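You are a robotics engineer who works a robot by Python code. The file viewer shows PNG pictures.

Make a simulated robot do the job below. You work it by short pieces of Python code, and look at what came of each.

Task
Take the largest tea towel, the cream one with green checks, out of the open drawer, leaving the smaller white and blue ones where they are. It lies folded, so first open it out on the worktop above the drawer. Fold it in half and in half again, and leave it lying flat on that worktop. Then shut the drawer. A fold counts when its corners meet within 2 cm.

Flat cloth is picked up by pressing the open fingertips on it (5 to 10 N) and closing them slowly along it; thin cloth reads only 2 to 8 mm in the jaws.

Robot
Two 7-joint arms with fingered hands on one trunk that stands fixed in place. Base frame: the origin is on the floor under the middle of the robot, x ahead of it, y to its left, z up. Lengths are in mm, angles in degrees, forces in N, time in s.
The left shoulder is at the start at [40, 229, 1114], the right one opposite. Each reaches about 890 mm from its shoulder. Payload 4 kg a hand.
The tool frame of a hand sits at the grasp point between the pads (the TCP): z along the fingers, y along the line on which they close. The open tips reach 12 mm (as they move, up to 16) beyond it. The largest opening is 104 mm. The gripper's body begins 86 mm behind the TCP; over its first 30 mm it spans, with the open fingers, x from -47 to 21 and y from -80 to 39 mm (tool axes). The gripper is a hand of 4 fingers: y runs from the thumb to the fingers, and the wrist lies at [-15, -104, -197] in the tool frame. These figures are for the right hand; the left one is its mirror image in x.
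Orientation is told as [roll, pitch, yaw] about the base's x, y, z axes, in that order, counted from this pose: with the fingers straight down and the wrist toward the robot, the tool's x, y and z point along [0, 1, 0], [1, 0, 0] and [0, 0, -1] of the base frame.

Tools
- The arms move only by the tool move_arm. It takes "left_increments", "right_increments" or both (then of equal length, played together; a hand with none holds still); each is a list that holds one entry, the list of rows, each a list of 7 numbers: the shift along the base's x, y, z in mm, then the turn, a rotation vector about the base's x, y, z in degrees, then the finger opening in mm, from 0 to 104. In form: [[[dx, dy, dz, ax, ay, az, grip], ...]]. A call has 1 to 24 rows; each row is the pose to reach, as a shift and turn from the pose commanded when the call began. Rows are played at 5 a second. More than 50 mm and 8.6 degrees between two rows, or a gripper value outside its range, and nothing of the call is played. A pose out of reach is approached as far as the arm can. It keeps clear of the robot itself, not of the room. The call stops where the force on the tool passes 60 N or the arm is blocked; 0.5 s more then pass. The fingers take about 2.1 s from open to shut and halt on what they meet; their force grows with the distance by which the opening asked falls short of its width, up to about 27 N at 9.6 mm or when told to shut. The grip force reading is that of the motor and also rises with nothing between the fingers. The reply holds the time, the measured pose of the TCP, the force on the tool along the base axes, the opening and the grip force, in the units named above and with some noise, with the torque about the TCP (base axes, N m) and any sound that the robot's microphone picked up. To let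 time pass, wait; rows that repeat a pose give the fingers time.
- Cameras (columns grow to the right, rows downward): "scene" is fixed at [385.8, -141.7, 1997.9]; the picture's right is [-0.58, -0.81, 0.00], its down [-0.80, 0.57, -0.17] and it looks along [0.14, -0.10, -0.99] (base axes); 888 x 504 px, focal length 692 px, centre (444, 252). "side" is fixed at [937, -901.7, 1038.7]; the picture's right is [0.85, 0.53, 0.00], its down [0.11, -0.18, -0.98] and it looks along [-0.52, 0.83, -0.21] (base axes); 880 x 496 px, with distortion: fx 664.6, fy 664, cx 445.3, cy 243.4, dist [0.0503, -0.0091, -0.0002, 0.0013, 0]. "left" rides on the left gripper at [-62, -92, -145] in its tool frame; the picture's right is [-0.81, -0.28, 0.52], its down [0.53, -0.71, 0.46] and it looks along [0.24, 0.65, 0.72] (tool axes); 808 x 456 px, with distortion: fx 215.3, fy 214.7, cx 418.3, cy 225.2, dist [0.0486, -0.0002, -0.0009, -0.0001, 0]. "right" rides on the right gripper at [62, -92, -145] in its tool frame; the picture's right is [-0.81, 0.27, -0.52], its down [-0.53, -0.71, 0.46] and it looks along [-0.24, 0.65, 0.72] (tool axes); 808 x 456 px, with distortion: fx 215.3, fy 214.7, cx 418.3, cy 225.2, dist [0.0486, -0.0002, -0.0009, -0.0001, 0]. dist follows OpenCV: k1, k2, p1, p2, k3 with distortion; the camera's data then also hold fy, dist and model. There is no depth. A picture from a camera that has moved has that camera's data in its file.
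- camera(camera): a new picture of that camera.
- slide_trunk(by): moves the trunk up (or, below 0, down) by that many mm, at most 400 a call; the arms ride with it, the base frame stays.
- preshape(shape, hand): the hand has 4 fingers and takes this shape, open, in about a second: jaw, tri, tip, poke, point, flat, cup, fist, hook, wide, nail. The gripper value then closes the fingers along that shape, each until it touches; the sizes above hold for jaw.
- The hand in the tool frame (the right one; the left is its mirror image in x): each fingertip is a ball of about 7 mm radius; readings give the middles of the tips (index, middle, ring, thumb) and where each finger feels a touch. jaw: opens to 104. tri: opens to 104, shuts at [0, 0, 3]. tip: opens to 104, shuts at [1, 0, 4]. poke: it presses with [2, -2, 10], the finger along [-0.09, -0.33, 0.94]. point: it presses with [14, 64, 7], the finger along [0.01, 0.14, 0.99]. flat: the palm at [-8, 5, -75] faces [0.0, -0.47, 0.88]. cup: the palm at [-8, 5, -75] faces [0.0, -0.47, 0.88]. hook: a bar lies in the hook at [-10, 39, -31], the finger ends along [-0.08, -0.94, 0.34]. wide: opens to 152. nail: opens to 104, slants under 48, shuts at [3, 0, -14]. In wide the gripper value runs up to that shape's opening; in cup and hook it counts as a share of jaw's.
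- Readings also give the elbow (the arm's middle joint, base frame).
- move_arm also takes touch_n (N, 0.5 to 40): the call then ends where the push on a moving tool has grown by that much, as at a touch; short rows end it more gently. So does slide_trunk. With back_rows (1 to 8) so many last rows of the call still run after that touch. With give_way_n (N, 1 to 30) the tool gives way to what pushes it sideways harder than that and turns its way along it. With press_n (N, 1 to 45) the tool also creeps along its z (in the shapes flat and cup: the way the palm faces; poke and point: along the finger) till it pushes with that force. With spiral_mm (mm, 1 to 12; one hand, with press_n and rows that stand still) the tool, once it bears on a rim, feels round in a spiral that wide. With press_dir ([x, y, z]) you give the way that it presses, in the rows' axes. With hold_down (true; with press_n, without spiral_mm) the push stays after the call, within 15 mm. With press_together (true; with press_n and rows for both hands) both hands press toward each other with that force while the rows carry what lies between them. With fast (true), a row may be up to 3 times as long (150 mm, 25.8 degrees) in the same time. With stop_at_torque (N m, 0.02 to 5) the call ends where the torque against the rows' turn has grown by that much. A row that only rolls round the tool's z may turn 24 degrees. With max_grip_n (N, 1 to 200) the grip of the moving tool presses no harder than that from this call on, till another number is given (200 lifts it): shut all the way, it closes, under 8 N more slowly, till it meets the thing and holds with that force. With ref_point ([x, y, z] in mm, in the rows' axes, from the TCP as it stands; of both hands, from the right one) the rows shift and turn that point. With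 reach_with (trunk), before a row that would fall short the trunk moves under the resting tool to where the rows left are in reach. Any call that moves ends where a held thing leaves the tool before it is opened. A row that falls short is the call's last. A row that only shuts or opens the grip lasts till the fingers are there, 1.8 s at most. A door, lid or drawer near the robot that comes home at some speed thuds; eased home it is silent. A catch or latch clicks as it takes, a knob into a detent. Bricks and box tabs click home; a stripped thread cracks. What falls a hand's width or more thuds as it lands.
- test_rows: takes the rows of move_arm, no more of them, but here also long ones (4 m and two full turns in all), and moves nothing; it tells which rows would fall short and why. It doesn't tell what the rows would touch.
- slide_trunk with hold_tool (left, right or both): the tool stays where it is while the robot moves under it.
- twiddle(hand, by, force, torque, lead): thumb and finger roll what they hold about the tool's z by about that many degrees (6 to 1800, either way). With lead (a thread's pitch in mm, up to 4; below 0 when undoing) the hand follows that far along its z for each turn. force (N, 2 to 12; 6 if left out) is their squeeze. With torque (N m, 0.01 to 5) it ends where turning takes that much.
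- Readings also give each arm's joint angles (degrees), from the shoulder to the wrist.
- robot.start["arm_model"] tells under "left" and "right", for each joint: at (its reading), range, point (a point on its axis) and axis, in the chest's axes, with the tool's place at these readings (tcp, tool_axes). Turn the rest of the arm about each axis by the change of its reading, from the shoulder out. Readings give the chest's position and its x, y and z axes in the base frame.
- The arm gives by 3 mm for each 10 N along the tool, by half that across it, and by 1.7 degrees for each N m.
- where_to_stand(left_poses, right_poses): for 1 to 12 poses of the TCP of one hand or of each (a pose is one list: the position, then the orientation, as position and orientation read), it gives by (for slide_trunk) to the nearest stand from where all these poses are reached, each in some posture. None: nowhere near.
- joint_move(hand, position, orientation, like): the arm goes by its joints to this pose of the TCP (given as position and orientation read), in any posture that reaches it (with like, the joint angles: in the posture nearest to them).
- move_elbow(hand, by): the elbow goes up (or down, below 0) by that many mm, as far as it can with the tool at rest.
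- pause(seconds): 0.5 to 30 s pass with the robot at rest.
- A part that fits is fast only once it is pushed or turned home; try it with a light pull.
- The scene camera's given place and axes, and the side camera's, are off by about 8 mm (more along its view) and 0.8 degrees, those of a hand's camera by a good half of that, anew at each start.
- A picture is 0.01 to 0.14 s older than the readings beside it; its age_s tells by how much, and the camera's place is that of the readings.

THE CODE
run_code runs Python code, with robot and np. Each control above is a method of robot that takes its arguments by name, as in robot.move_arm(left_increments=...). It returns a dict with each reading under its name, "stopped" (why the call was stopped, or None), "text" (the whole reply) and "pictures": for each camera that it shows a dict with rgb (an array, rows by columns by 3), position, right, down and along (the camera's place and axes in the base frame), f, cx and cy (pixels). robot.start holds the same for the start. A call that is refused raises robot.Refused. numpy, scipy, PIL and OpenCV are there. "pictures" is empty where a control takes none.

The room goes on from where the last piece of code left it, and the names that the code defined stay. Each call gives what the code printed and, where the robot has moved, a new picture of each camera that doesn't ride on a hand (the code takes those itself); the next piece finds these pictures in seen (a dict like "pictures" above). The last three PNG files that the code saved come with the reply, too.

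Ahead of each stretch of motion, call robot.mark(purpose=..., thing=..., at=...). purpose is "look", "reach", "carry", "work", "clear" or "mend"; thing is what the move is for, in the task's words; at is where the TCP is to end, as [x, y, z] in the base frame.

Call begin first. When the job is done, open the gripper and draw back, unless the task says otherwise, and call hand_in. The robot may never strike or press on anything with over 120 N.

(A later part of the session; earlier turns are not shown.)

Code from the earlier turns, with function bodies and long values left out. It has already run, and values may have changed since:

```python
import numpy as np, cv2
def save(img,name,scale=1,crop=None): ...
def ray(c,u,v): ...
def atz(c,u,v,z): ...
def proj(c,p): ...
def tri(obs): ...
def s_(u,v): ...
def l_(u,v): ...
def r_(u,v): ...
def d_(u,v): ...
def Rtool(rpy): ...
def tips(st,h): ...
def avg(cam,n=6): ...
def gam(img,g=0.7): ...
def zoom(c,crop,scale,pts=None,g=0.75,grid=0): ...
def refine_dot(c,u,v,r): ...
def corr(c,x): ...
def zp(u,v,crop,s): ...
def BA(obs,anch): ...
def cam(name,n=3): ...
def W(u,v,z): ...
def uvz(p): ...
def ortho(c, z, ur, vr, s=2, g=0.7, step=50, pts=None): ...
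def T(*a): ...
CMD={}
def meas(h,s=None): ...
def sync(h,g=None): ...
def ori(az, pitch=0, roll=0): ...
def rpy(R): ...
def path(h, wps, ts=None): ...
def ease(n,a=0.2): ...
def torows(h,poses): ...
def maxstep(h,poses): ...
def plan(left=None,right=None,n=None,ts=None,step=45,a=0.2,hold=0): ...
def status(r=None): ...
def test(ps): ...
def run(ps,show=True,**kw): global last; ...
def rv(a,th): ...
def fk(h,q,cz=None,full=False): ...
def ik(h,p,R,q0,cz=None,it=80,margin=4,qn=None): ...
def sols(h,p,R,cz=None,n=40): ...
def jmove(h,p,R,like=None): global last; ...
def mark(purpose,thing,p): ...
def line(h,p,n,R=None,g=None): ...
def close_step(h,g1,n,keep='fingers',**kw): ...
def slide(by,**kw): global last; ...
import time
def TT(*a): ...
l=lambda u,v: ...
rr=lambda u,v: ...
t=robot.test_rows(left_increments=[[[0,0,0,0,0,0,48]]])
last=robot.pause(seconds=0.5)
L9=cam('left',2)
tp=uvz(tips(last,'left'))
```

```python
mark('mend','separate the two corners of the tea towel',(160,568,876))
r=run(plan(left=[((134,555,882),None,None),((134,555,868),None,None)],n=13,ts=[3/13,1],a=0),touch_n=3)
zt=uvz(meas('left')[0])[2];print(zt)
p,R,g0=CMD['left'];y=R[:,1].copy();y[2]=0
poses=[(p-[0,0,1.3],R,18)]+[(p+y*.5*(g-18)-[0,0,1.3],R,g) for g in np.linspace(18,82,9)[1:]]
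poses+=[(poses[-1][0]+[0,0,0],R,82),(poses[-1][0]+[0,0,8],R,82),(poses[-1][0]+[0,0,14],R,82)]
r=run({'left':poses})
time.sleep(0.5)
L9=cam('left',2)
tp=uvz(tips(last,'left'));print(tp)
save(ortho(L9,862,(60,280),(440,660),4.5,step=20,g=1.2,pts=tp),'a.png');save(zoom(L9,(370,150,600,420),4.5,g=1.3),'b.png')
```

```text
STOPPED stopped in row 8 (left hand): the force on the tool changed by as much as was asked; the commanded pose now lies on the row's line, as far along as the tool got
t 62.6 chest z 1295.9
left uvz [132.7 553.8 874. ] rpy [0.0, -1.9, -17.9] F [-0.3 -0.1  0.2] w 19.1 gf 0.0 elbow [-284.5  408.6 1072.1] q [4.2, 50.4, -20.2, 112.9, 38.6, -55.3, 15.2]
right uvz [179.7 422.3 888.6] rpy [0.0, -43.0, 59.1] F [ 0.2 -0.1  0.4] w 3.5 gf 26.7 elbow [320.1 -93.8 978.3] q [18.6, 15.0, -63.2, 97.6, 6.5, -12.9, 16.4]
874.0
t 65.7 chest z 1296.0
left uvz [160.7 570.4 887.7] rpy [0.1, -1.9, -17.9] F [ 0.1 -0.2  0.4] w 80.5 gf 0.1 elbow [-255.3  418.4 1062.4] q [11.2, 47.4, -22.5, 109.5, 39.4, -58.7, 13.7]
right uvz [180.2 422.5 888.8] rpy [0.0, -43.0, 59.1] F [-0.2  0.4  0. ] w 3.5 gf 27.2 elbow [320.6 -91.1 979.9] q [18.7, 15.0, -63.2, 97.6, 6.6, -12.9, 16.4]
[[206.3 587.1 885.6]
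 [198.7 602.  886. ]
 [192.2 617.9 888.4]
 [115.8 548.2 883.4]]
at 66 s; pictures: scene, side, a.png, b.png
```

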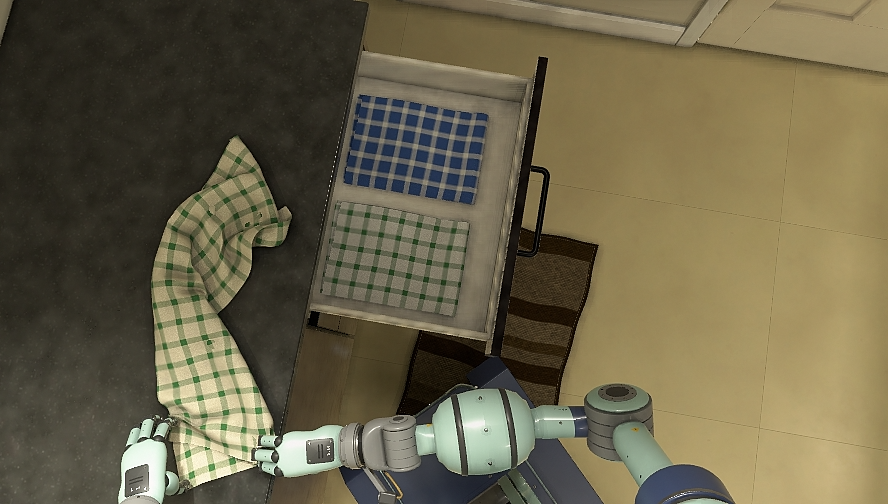

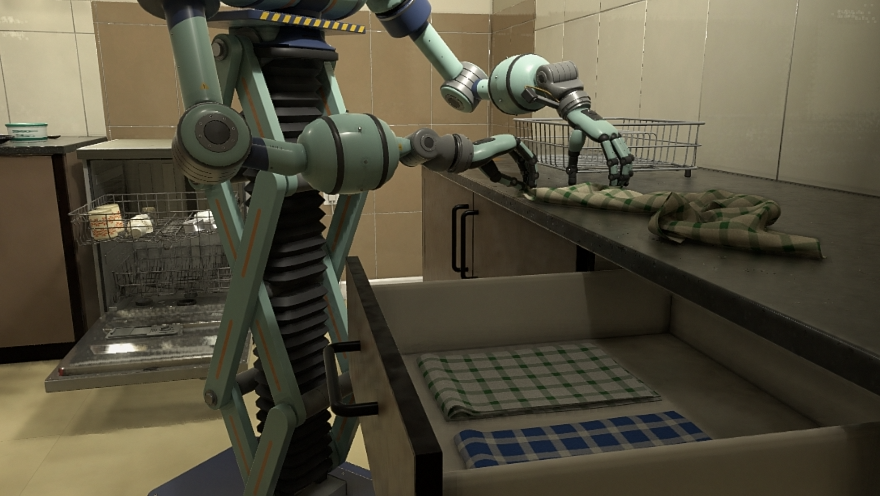

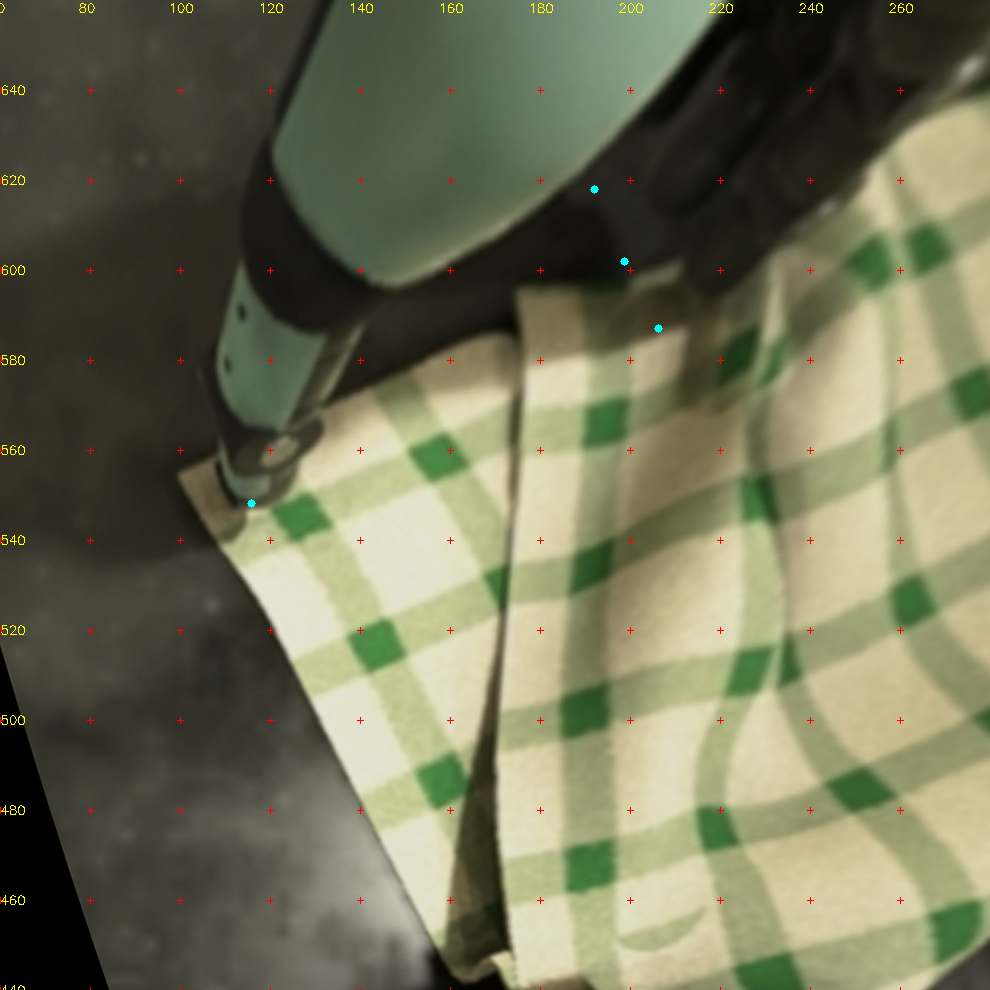

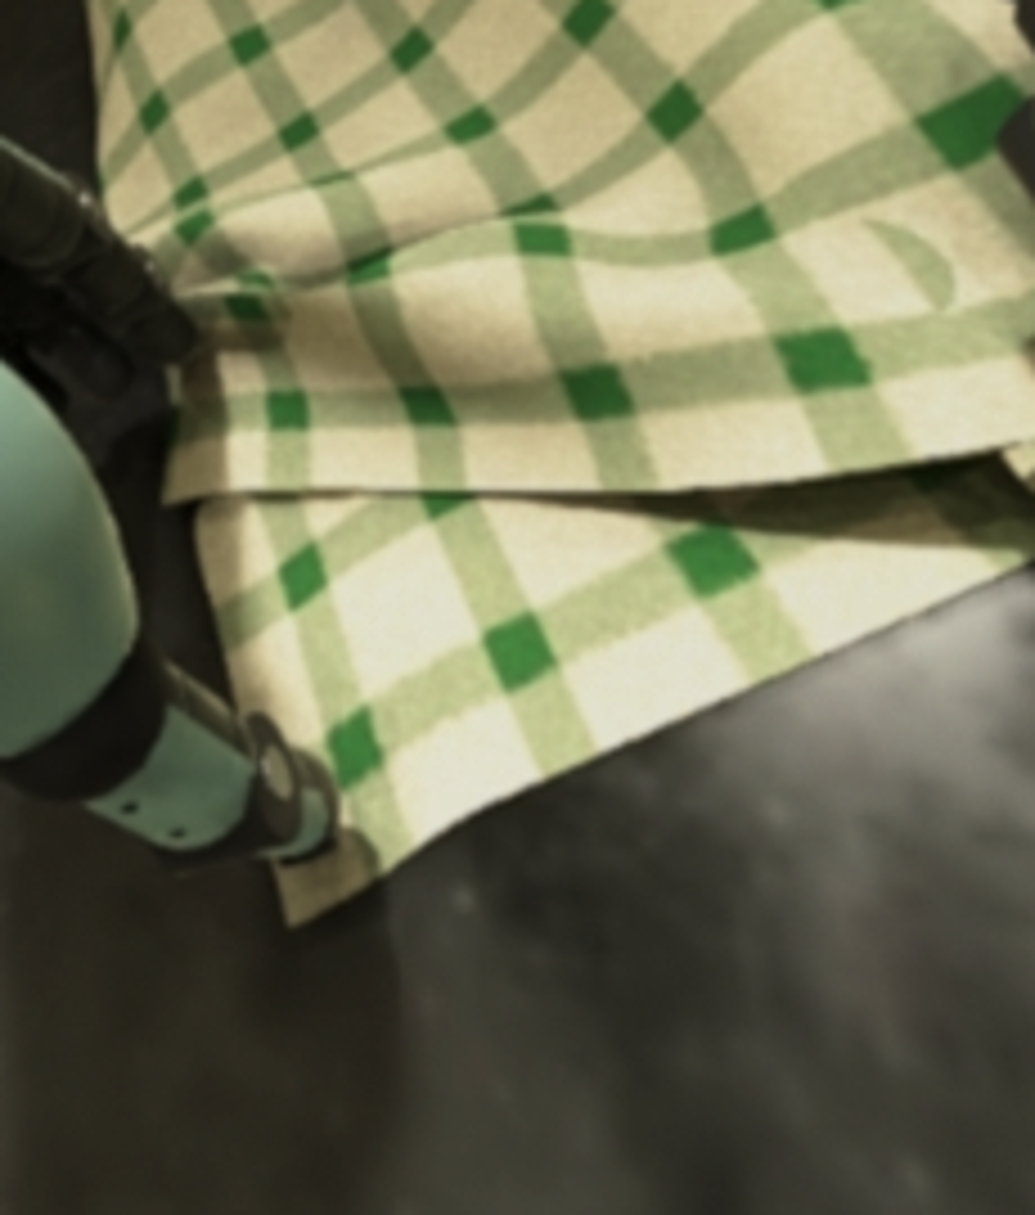

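```python
mark('reach','lower corner of the tea towel',(152,561,873))
r=run(plan(left=[((152,565,899),None,62),((136,555,896),ori(22,2),34),((136,555,884),None,34)],n=7))
r=run(plan(left=[((136,555,866),None,None)],n=11,a=0),touch_n=3)
print(uvz(tips(last,'left')))
mark('work','lower corner of the tea towel',(152,561,873))
r=close_step('left',0,10,keep='fingers',press_n=4)
L9=cam('left',1)
tp=uvz(tips(last,'left'));print(tp)
save(ortho(L9,862,(60,280),(440,660),4.5,step=20,g=1.2,pts=tp),'a.png');save(zoom(L9,(370,150,600,420),4.5,g=1.3),'b.png')
```

```text
t 67.5 chest z 1296.0
left uvz [136.4 555.5 884.5] rpy [-0.1, -1.8, -22.5] F [ 0.   0.3 -0.3] w 34.4 gf 0.0 elbow [-283.8  417.8 1080.6] q [6.4, 52.2, -21.1, 112.3, 44.3, -54.8, 9.7]
right uvz [180.2 422.4 888.8] rpy [0.0, -43.0, 59.1] F [0.6 0.9 0.6] w 3.5 gf 26.9 elbow [320.6 -91.1 979.9] q [18.7, 15.0, -63.2, 97.6, 6.6, -12.9, 16.4]

STOPPED stopped in row 9 (left hand): the force on the tool changed by as much as was asked; the commanded pose now lies on the row's line, as far along as the tool got
t 69.8 chest z 1296.0
left uvz [137.  555.7 873.1] rpy [0.0, -1.7, -22.4] F [ 0.6 -0.3  0.4] w 33.5 gf 0.0 elbow [-282.7  415.4 1076.8] q [6.1, 51.4, -21.7, 111.1, 43.6, -53.8, 9.2]
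right uvz [181.2 422.1 889.5] rpy [0.0, -43.0, 59.1] F [-0.6  0.6 -0.4] w 3.5 gf 26.3 elbow [320.6 -91.1 979.9] q [18.8, 15.1, -63.2, 97.6, 6.6, -12.9, 16.4]
[[161.5 558.8 869.9]
 [154.9 574.5 870. ]
 [150.1 589.6 873.3]
 [114.3 545.8 869.6]]
t 72.3 chest z 1296.0
left uvz [152.4 563.5 872.1] rpy [-0.1, -2.1, -22.3] F [-0.7 -1.1  5. ] w 6.7 gf 27.0 elbow [-264.4  414.8 1067.7] q [9.3, 49.1, -23.2, 108.3, 43.3, -54.3, 8.0]
right uvz [181.  422.  889.6] rpy [0.0, -43.0, 59.1] F [-0.3  0.1  0.3] w 3.5 gf 26.9 elbow [320.6 -91.1 979.9] q [18.8, 15.1, -63.2, 97.6, 6.6, -12.9, 16.4]
[[163.9 557.9 869.9]
 [156.3 577.3 869.5]
 [148.3 590.6 871. ]
 [152.3 562.6 873. ]]
at 73 s; pictures: scene, side, a.png, b.png
```

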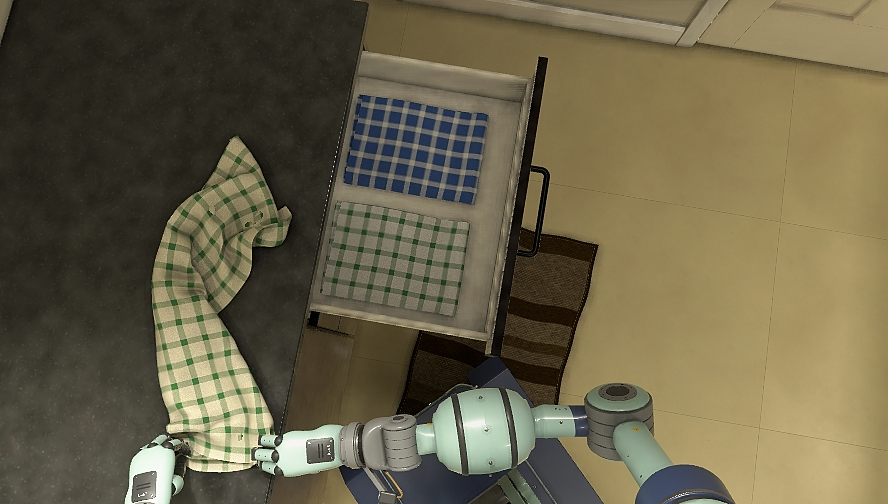

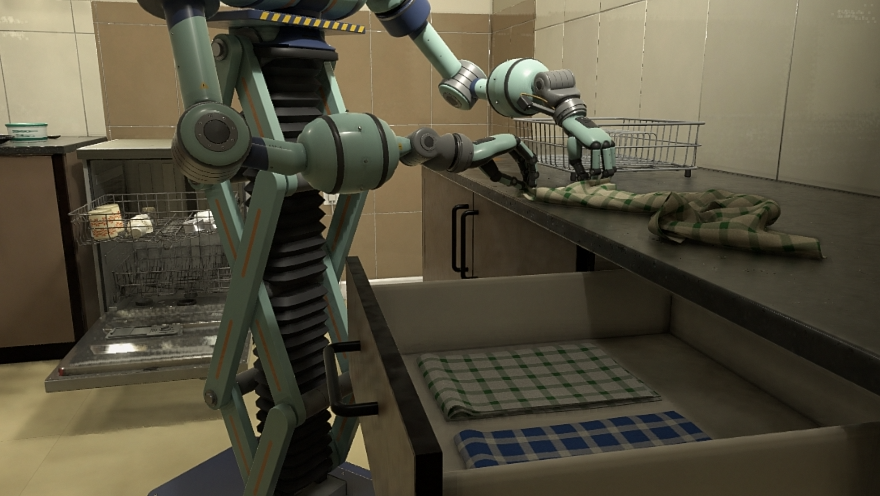

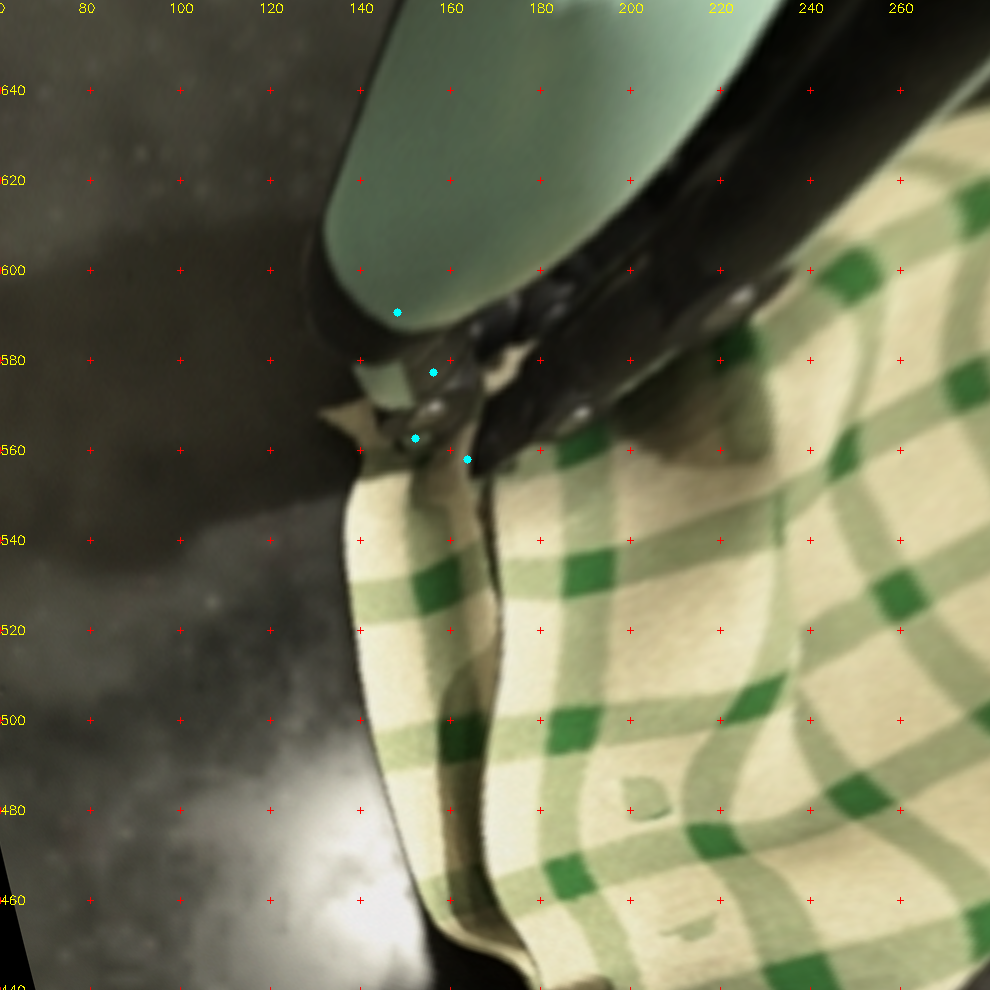

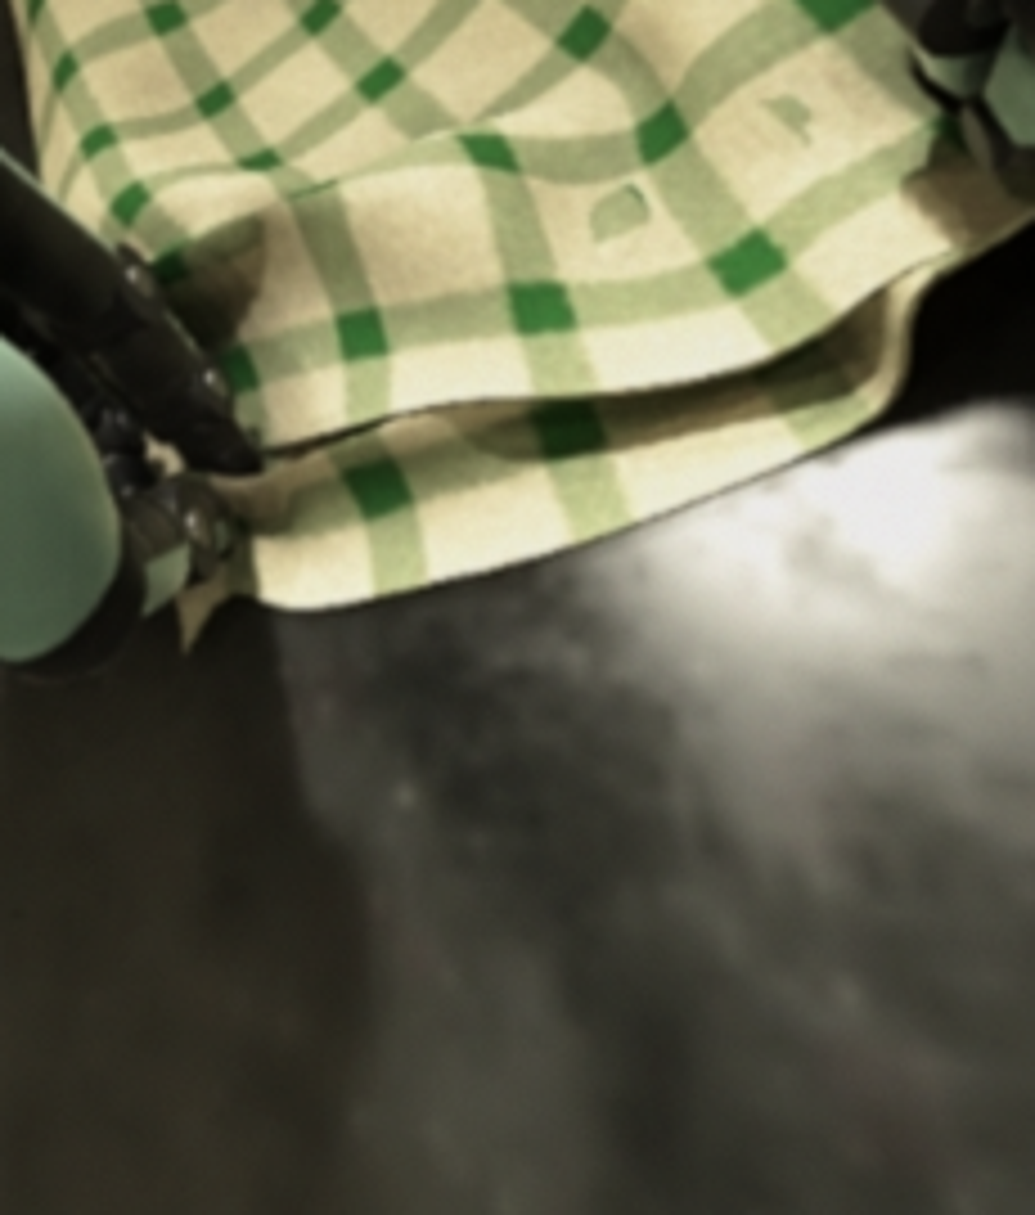

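```python
mark('work','open out the tea towel',(160,600,1160))
ps=plan(left=[((152,563,884),None,0),((152,566,930),None,0),((156,580,1040),ori(35,10),0),((160,600,1160),ori(50,20),0)],
        right=[((180,422,890),None,32),((182,405,920),ori(104,40),46),((215,365,975),ori(102,28),46),((240,340,1000),ori(100,20),46)],ts=[.22,.42,.7,1],step=38)
test(ps)
r=run(ps)
time.sleep(0.8)
S9=cam('scene',1);D9=cam('side',1);R9=cam('right',1);L9=cam('left',1)
save(zoom(D9,(480,0,880,280),3,g=0.6),'a.png');save(R9['rgb'],'b.png',2);save(L9['rgb'],'c.png',2)
```

```text
14 rows: every row is in reach
left fingertips at the last pose, as now bent (base frame): [[544.0, 306.0, 1159.0], [545.0, 323.0, 1160.0], [535.0, 339.0, 1161.0], [533.0, 314.0, 1161.0]]
right fingertips at the last pose, as now bent (base frame): [[417.0, 83.0, 1000.0], [427.0, 74.0, 999.0], [436.0, 59.0, 1000.0], [410.0, 69.0, 998.0]]
t 76.6 chest z 1296.0
left uvz [ 160.1  597.3 1160. ] rpy [0.3, -20.1, 5.1] F [-0.5 -0.1 -0.8] w 5.0 gf 27.0 elbow [-222.5  475.1 1120.8] q [30.6, 51.0, -12.3, 132.8, 31.9, -89.6, 41.5]
right uvz [ 242.9  339.8 1000. ] rpy [0.1, -20.1, 55.0] F [ 0.1 -0.2 -0.1] w 45.7 gf 0.0 elbow [ 417.6  -87.9 1040.9] q [34.4, 26.6, -61.0, 128.0, 24.6, -61.4, 24.3]
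at 77 s; pictures: scene, side, a.png, b.png, c.png
```

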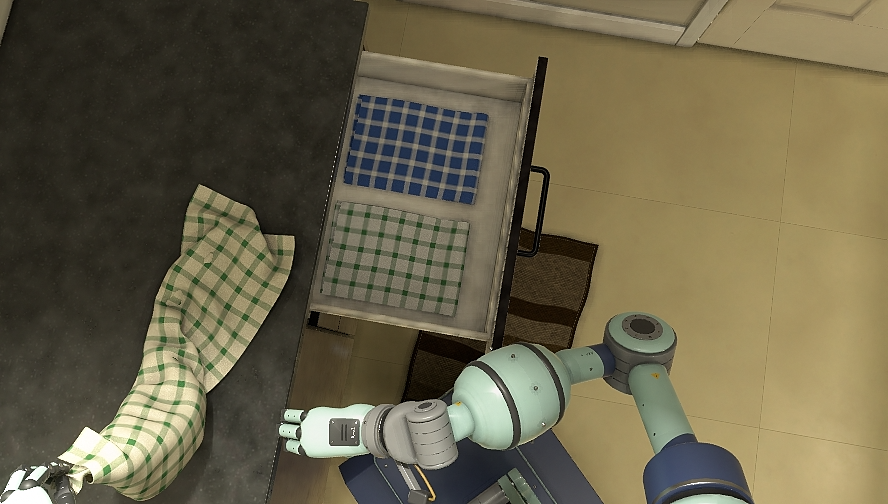

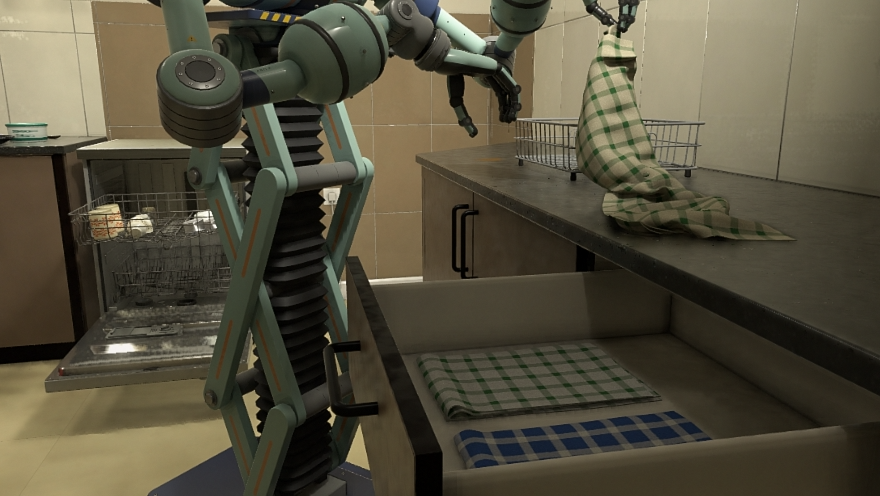

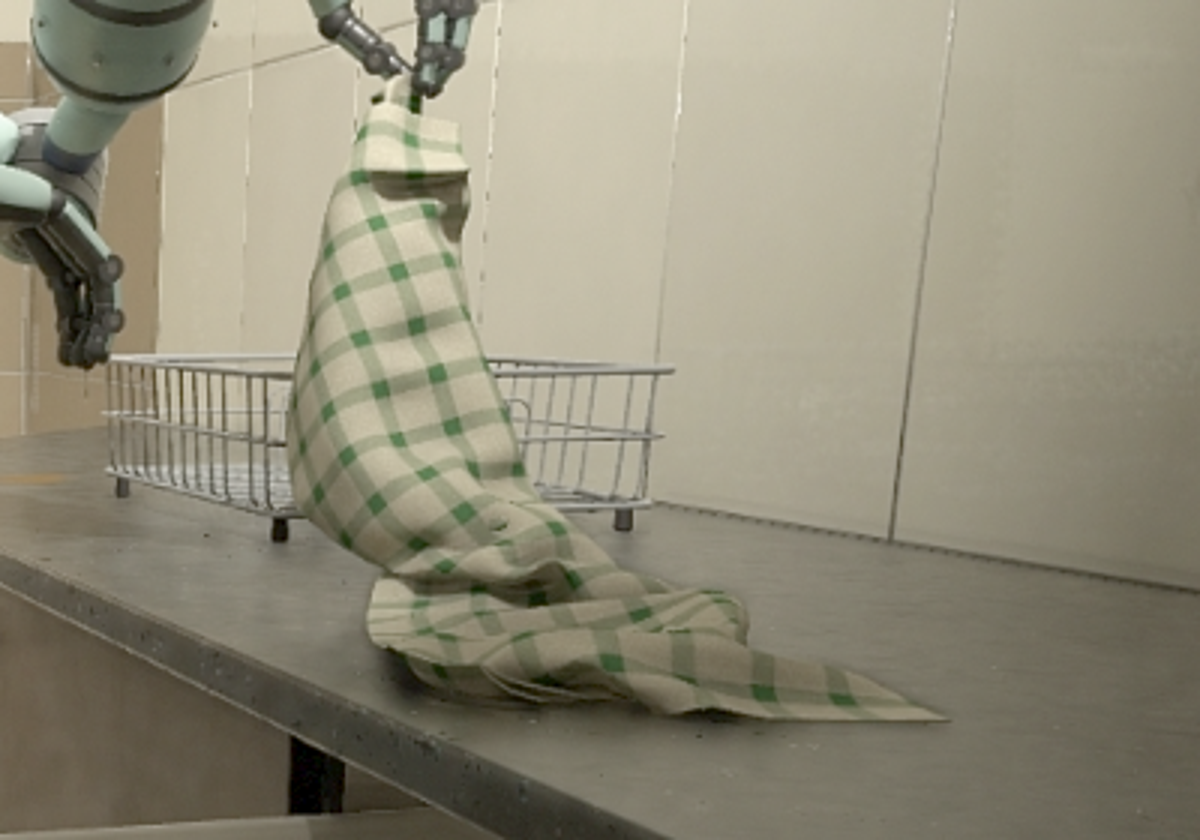

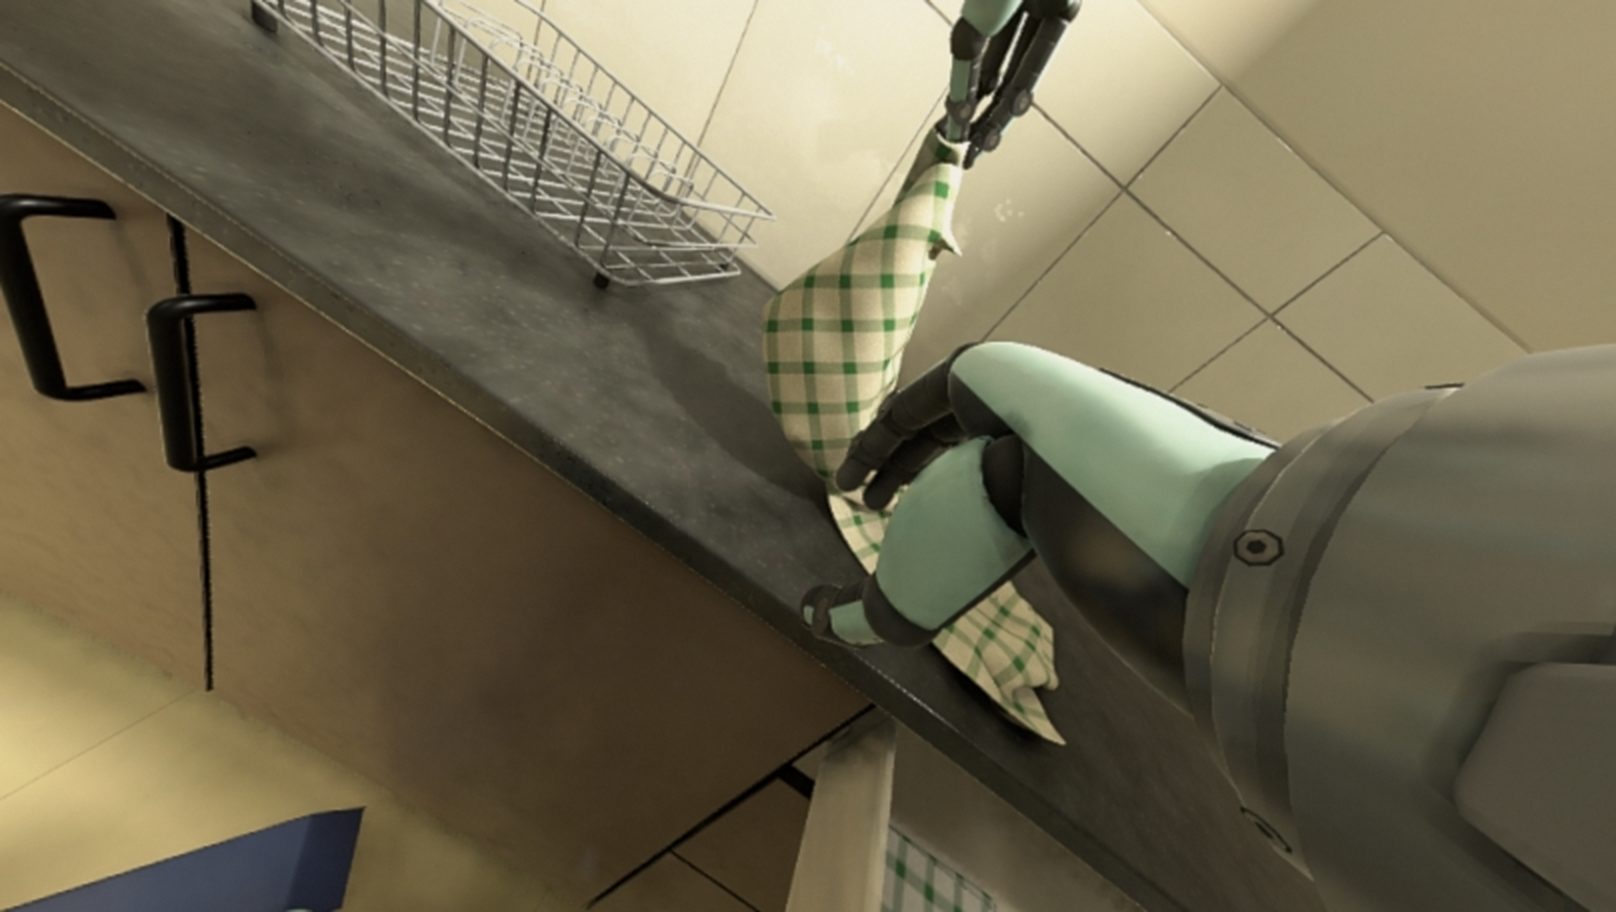

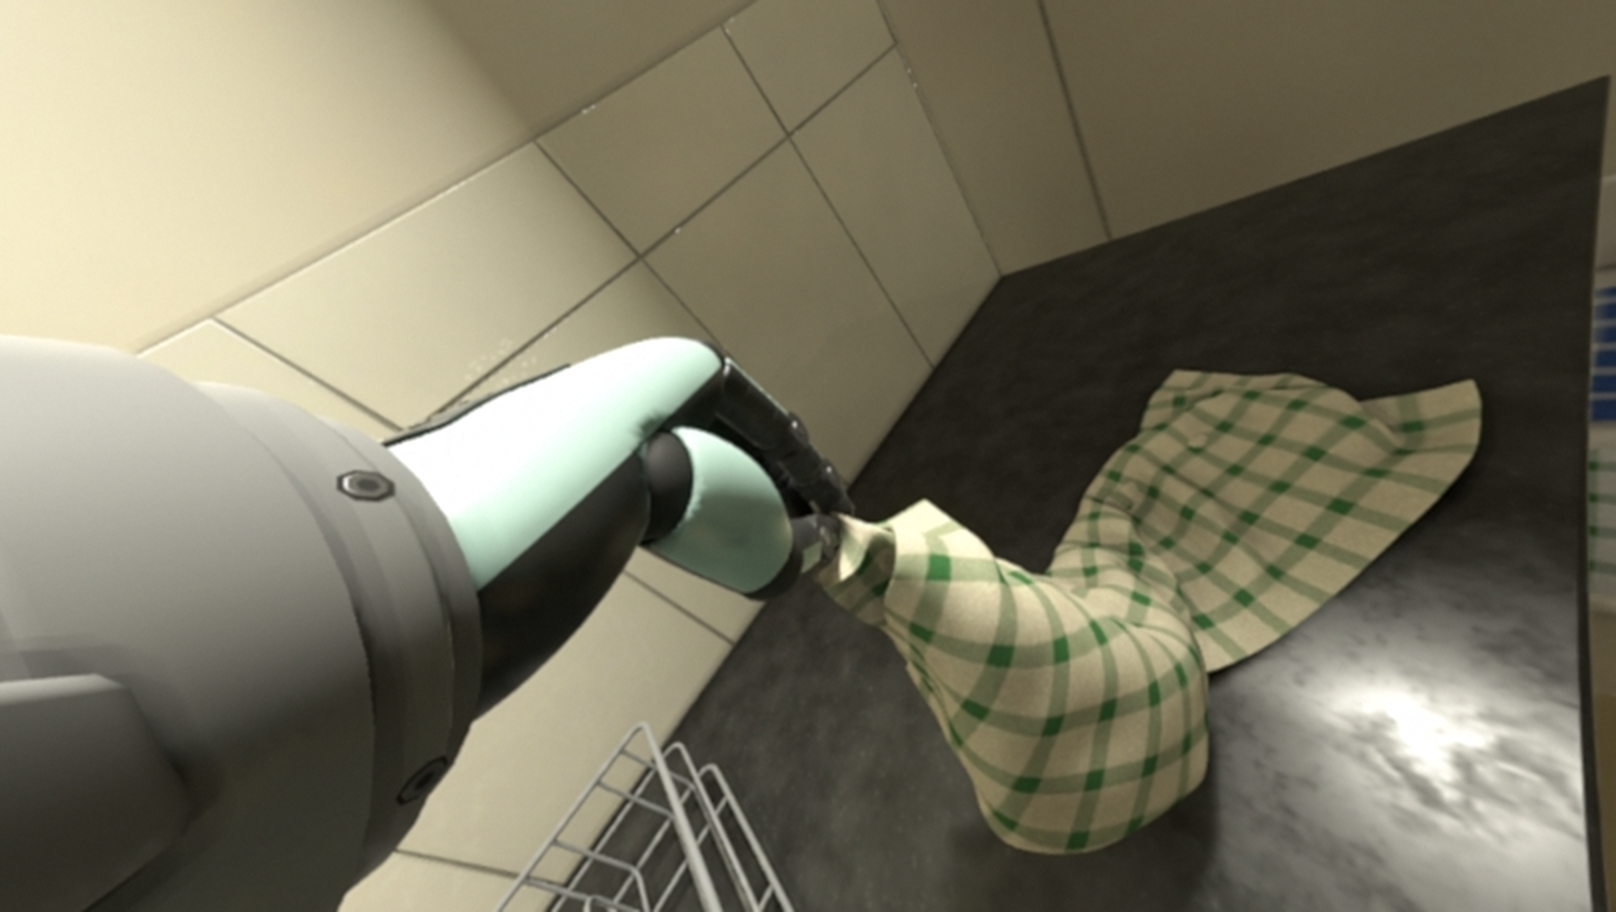

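```python
S9=cam('scene',4);D9=cam('side',4);R9=cam('right',4);L9=cam('left',4)
save(np.hstack([zoom(S9,(30,400,150,504),7,g=1.2),zoom(D9,(570,10,674,114),7,g=0.8)]),'a.png')
save(np.hstack([zoom(L9,(390,225,520,355),6,g=1.3),zoom(R9,(410,40,540,170),6,g=1.1)]),'b.png')
save(ortho(S9,866,(150,650),(400,750),2.5),'c.png')
```

```text
at 77 s; pictures: a.png, b.png, c.png
```

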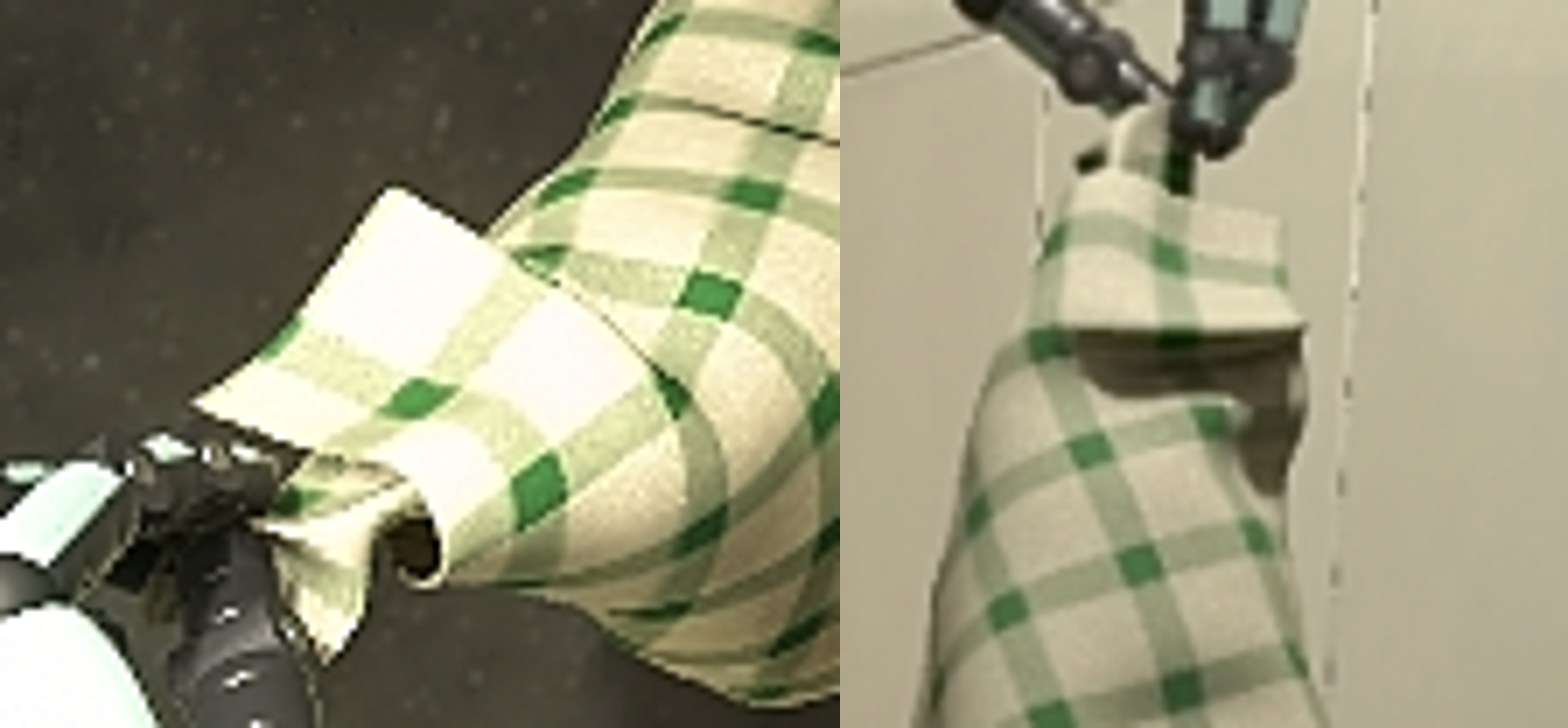

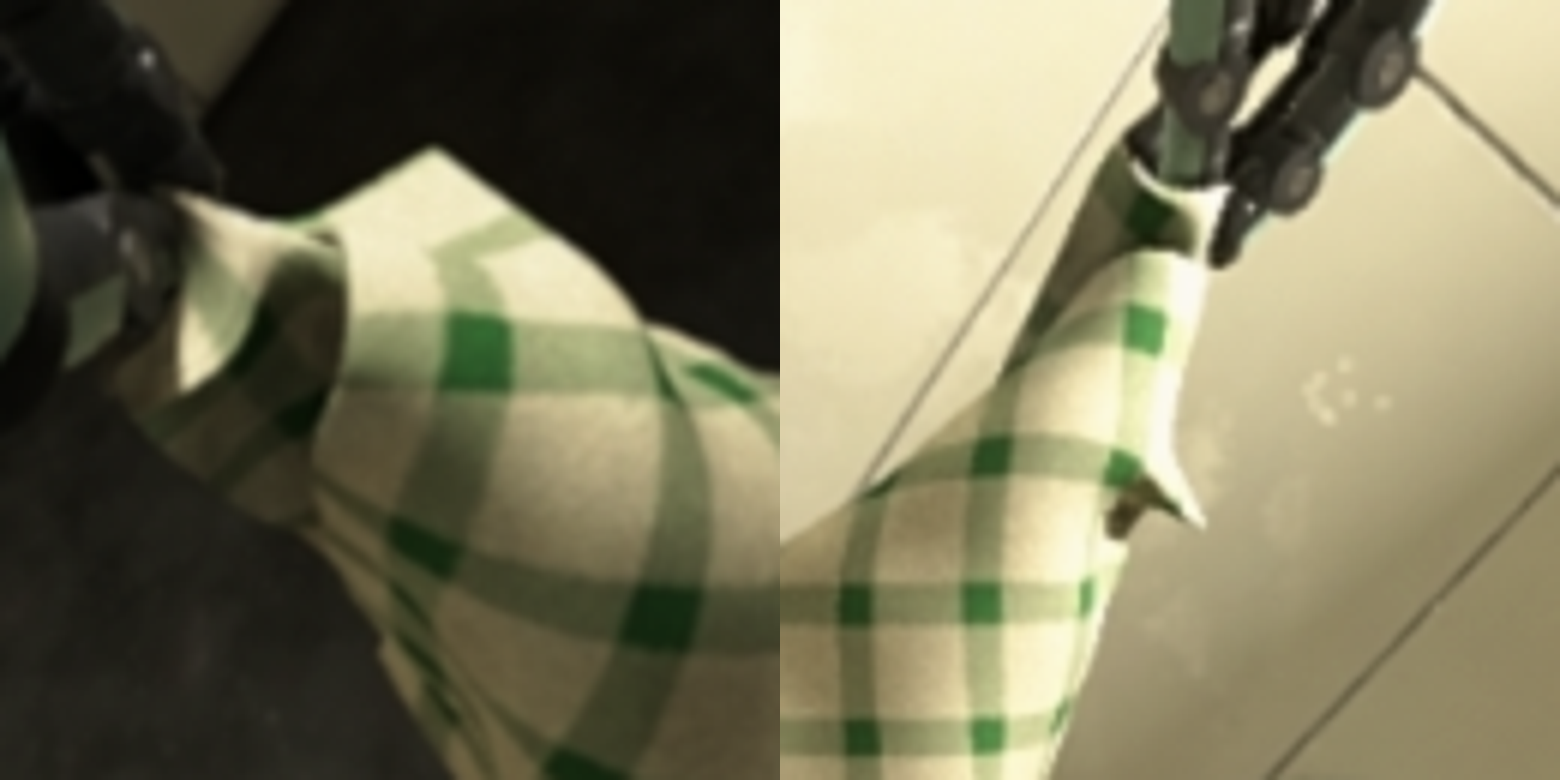

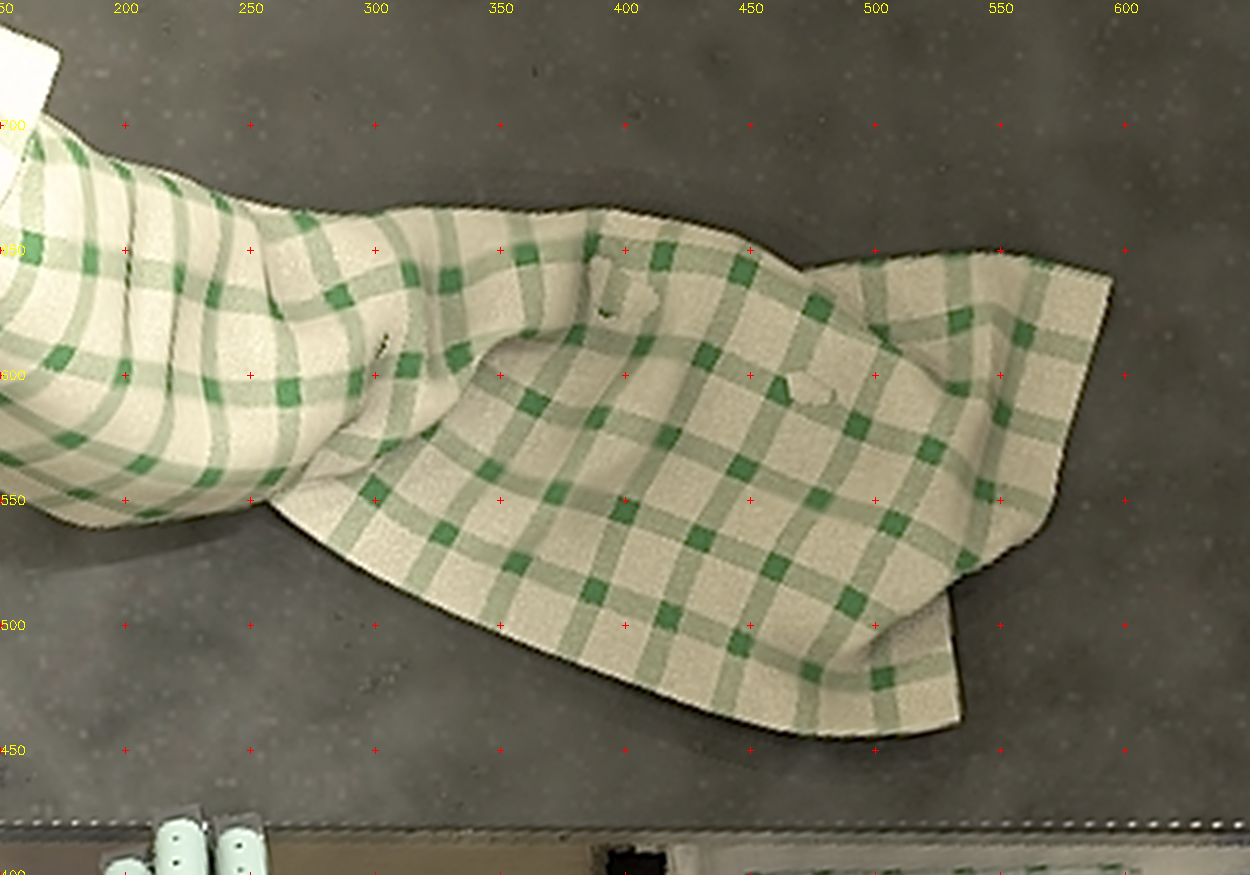

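```python
s=lambda u,v:(S9,*zp(u,v,(30,400),7));d=lambda u,v:(D9,*zp(u-840,v,(570,10),7));l=lambda u,v:(L9,*zp(u,v,(390,225),6));rr=lambda u,v:(R9,*zp(u-780,v,(410,40),6))
print('tip',TT(s(192,405),d(1278,215)))
print('beak',TT(s(392,187),d(1305,325),l(435,147),rr(1205,525)))
print('dot1',TT(s(415,397),d(1170,258)))
print('dot2',TT(s(538,492),d(1055,238),l(478,345),rr(1143,330)))
print('dot22',TT(s(675,395),d(1045,345),l(660,365),rr(1122,467)))
print('dot23',TT(s(700,530),l(660,617),rr(990,455)))
print('edge',TT(s(400,465),d(1095,172)))
print(uvz(tips(last,'left')))
```

```text
tip (array([ 178.9,  620.3, 1136.4]), [1.5, 1.5])
beak (array([ 216.3,  609.7, 1108.7]), [0.4, 2.1, 1.3, 1.6])
dot1 (array([ 184.6,  588.3, 1125.1]), [1.0, 1.0])
dot2 (array([ 174.6,  561.6, 1130.4]), [0.5, 0.9, 0.8, 1.2])
dot22 (array([ 189.9,  553.3, 1105.3]), [1.2, 2.0, 1.5, 1.9])
dot23 (array([ 163.4,  549.2, 1089.7]), [0.2, 1.0, 1.0])
edge (array([ 176.6,  574.2, 1147.1]), [4.4, 4.4])
[[ 172.   599.7 1159.7]
 [ 160.2  612.3 1159.8]
 [ 141.   616.7 1161.2]
 [ 157.8  597.8 1161.4]]
at 77 s; pictures: none, as the robot has not moved
```

```python
Rg=ori(132,75);tgt=np.array([199,601,1112.]);zt=uvz(Rg[:,2]*100)/100;pre=tgt-50*zt;print(zt,pre)
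t=plan(right=[((290,470,1090),ori(118,55),40),(pre,Rg,34),(tgt,Rg,34)]);test(t)
ps=plan(right=[((285,470,1090),ori(120,55),40),(pre,Rg,34)])
mark('reach','other near corner of the tea towel',tgt)
r=run(ps)
S10=cam('scene',2);D10=cam('side',2);R10=cam('right',2);L10=cam('left',2)
tp=tips(last,'right');tq=tp+W(*(50*zt))
save(np.hstack([zoom(S10,(30,380,180,504),6,tq,g=1.2),zoom(D10,(560,0,700,124),6,tq,g=0.8)]),'a.png')
save(np.hstack([zoom(L10,(390,205,540,355),5.5,tq,g=1.3),zoom(R10,(330,170,480,320),5.5,tq,g=1.1)]),'b.png')
```

```text
[-0.646  0.718 -0.259] [ 231.3   565.1  1124.95]
11 rows: every row is in reach
right fingertips at the last pose, as now bent (base frame): [[561.0, 297.0, 1140.0], [578.0, 296.0, 1139.0], [594.0, 292.0, 1140.0], [566.0, 280.0, 1081.0]]
t 81.3 chest z 1295.5
left uvz [ 160.3  597.4 1159.7] rpy [0.3, -20.0, 5.0] F [ 0.8 -0.4 -0.6] w 5.1 gf 27.1 elbow [-222.5  475.1 1120.8] q [30.6, 51.0, -12.3, 132.8, 31.9, -89.6, 41.5]
right uvz [ 232.8  566.1 1124.1] rpy [1.5, -75.2, 86.2] F [-0.4 -1.2  0.1] w 35.1 gf 0.0 elbow [ 327.9   92.3 1075.5] q [45.5, -7.2, -41.3, 55.9, 138.1, -50.5, -101.5]
at 81 s; pictures: scene, side, a.png, b.png
```

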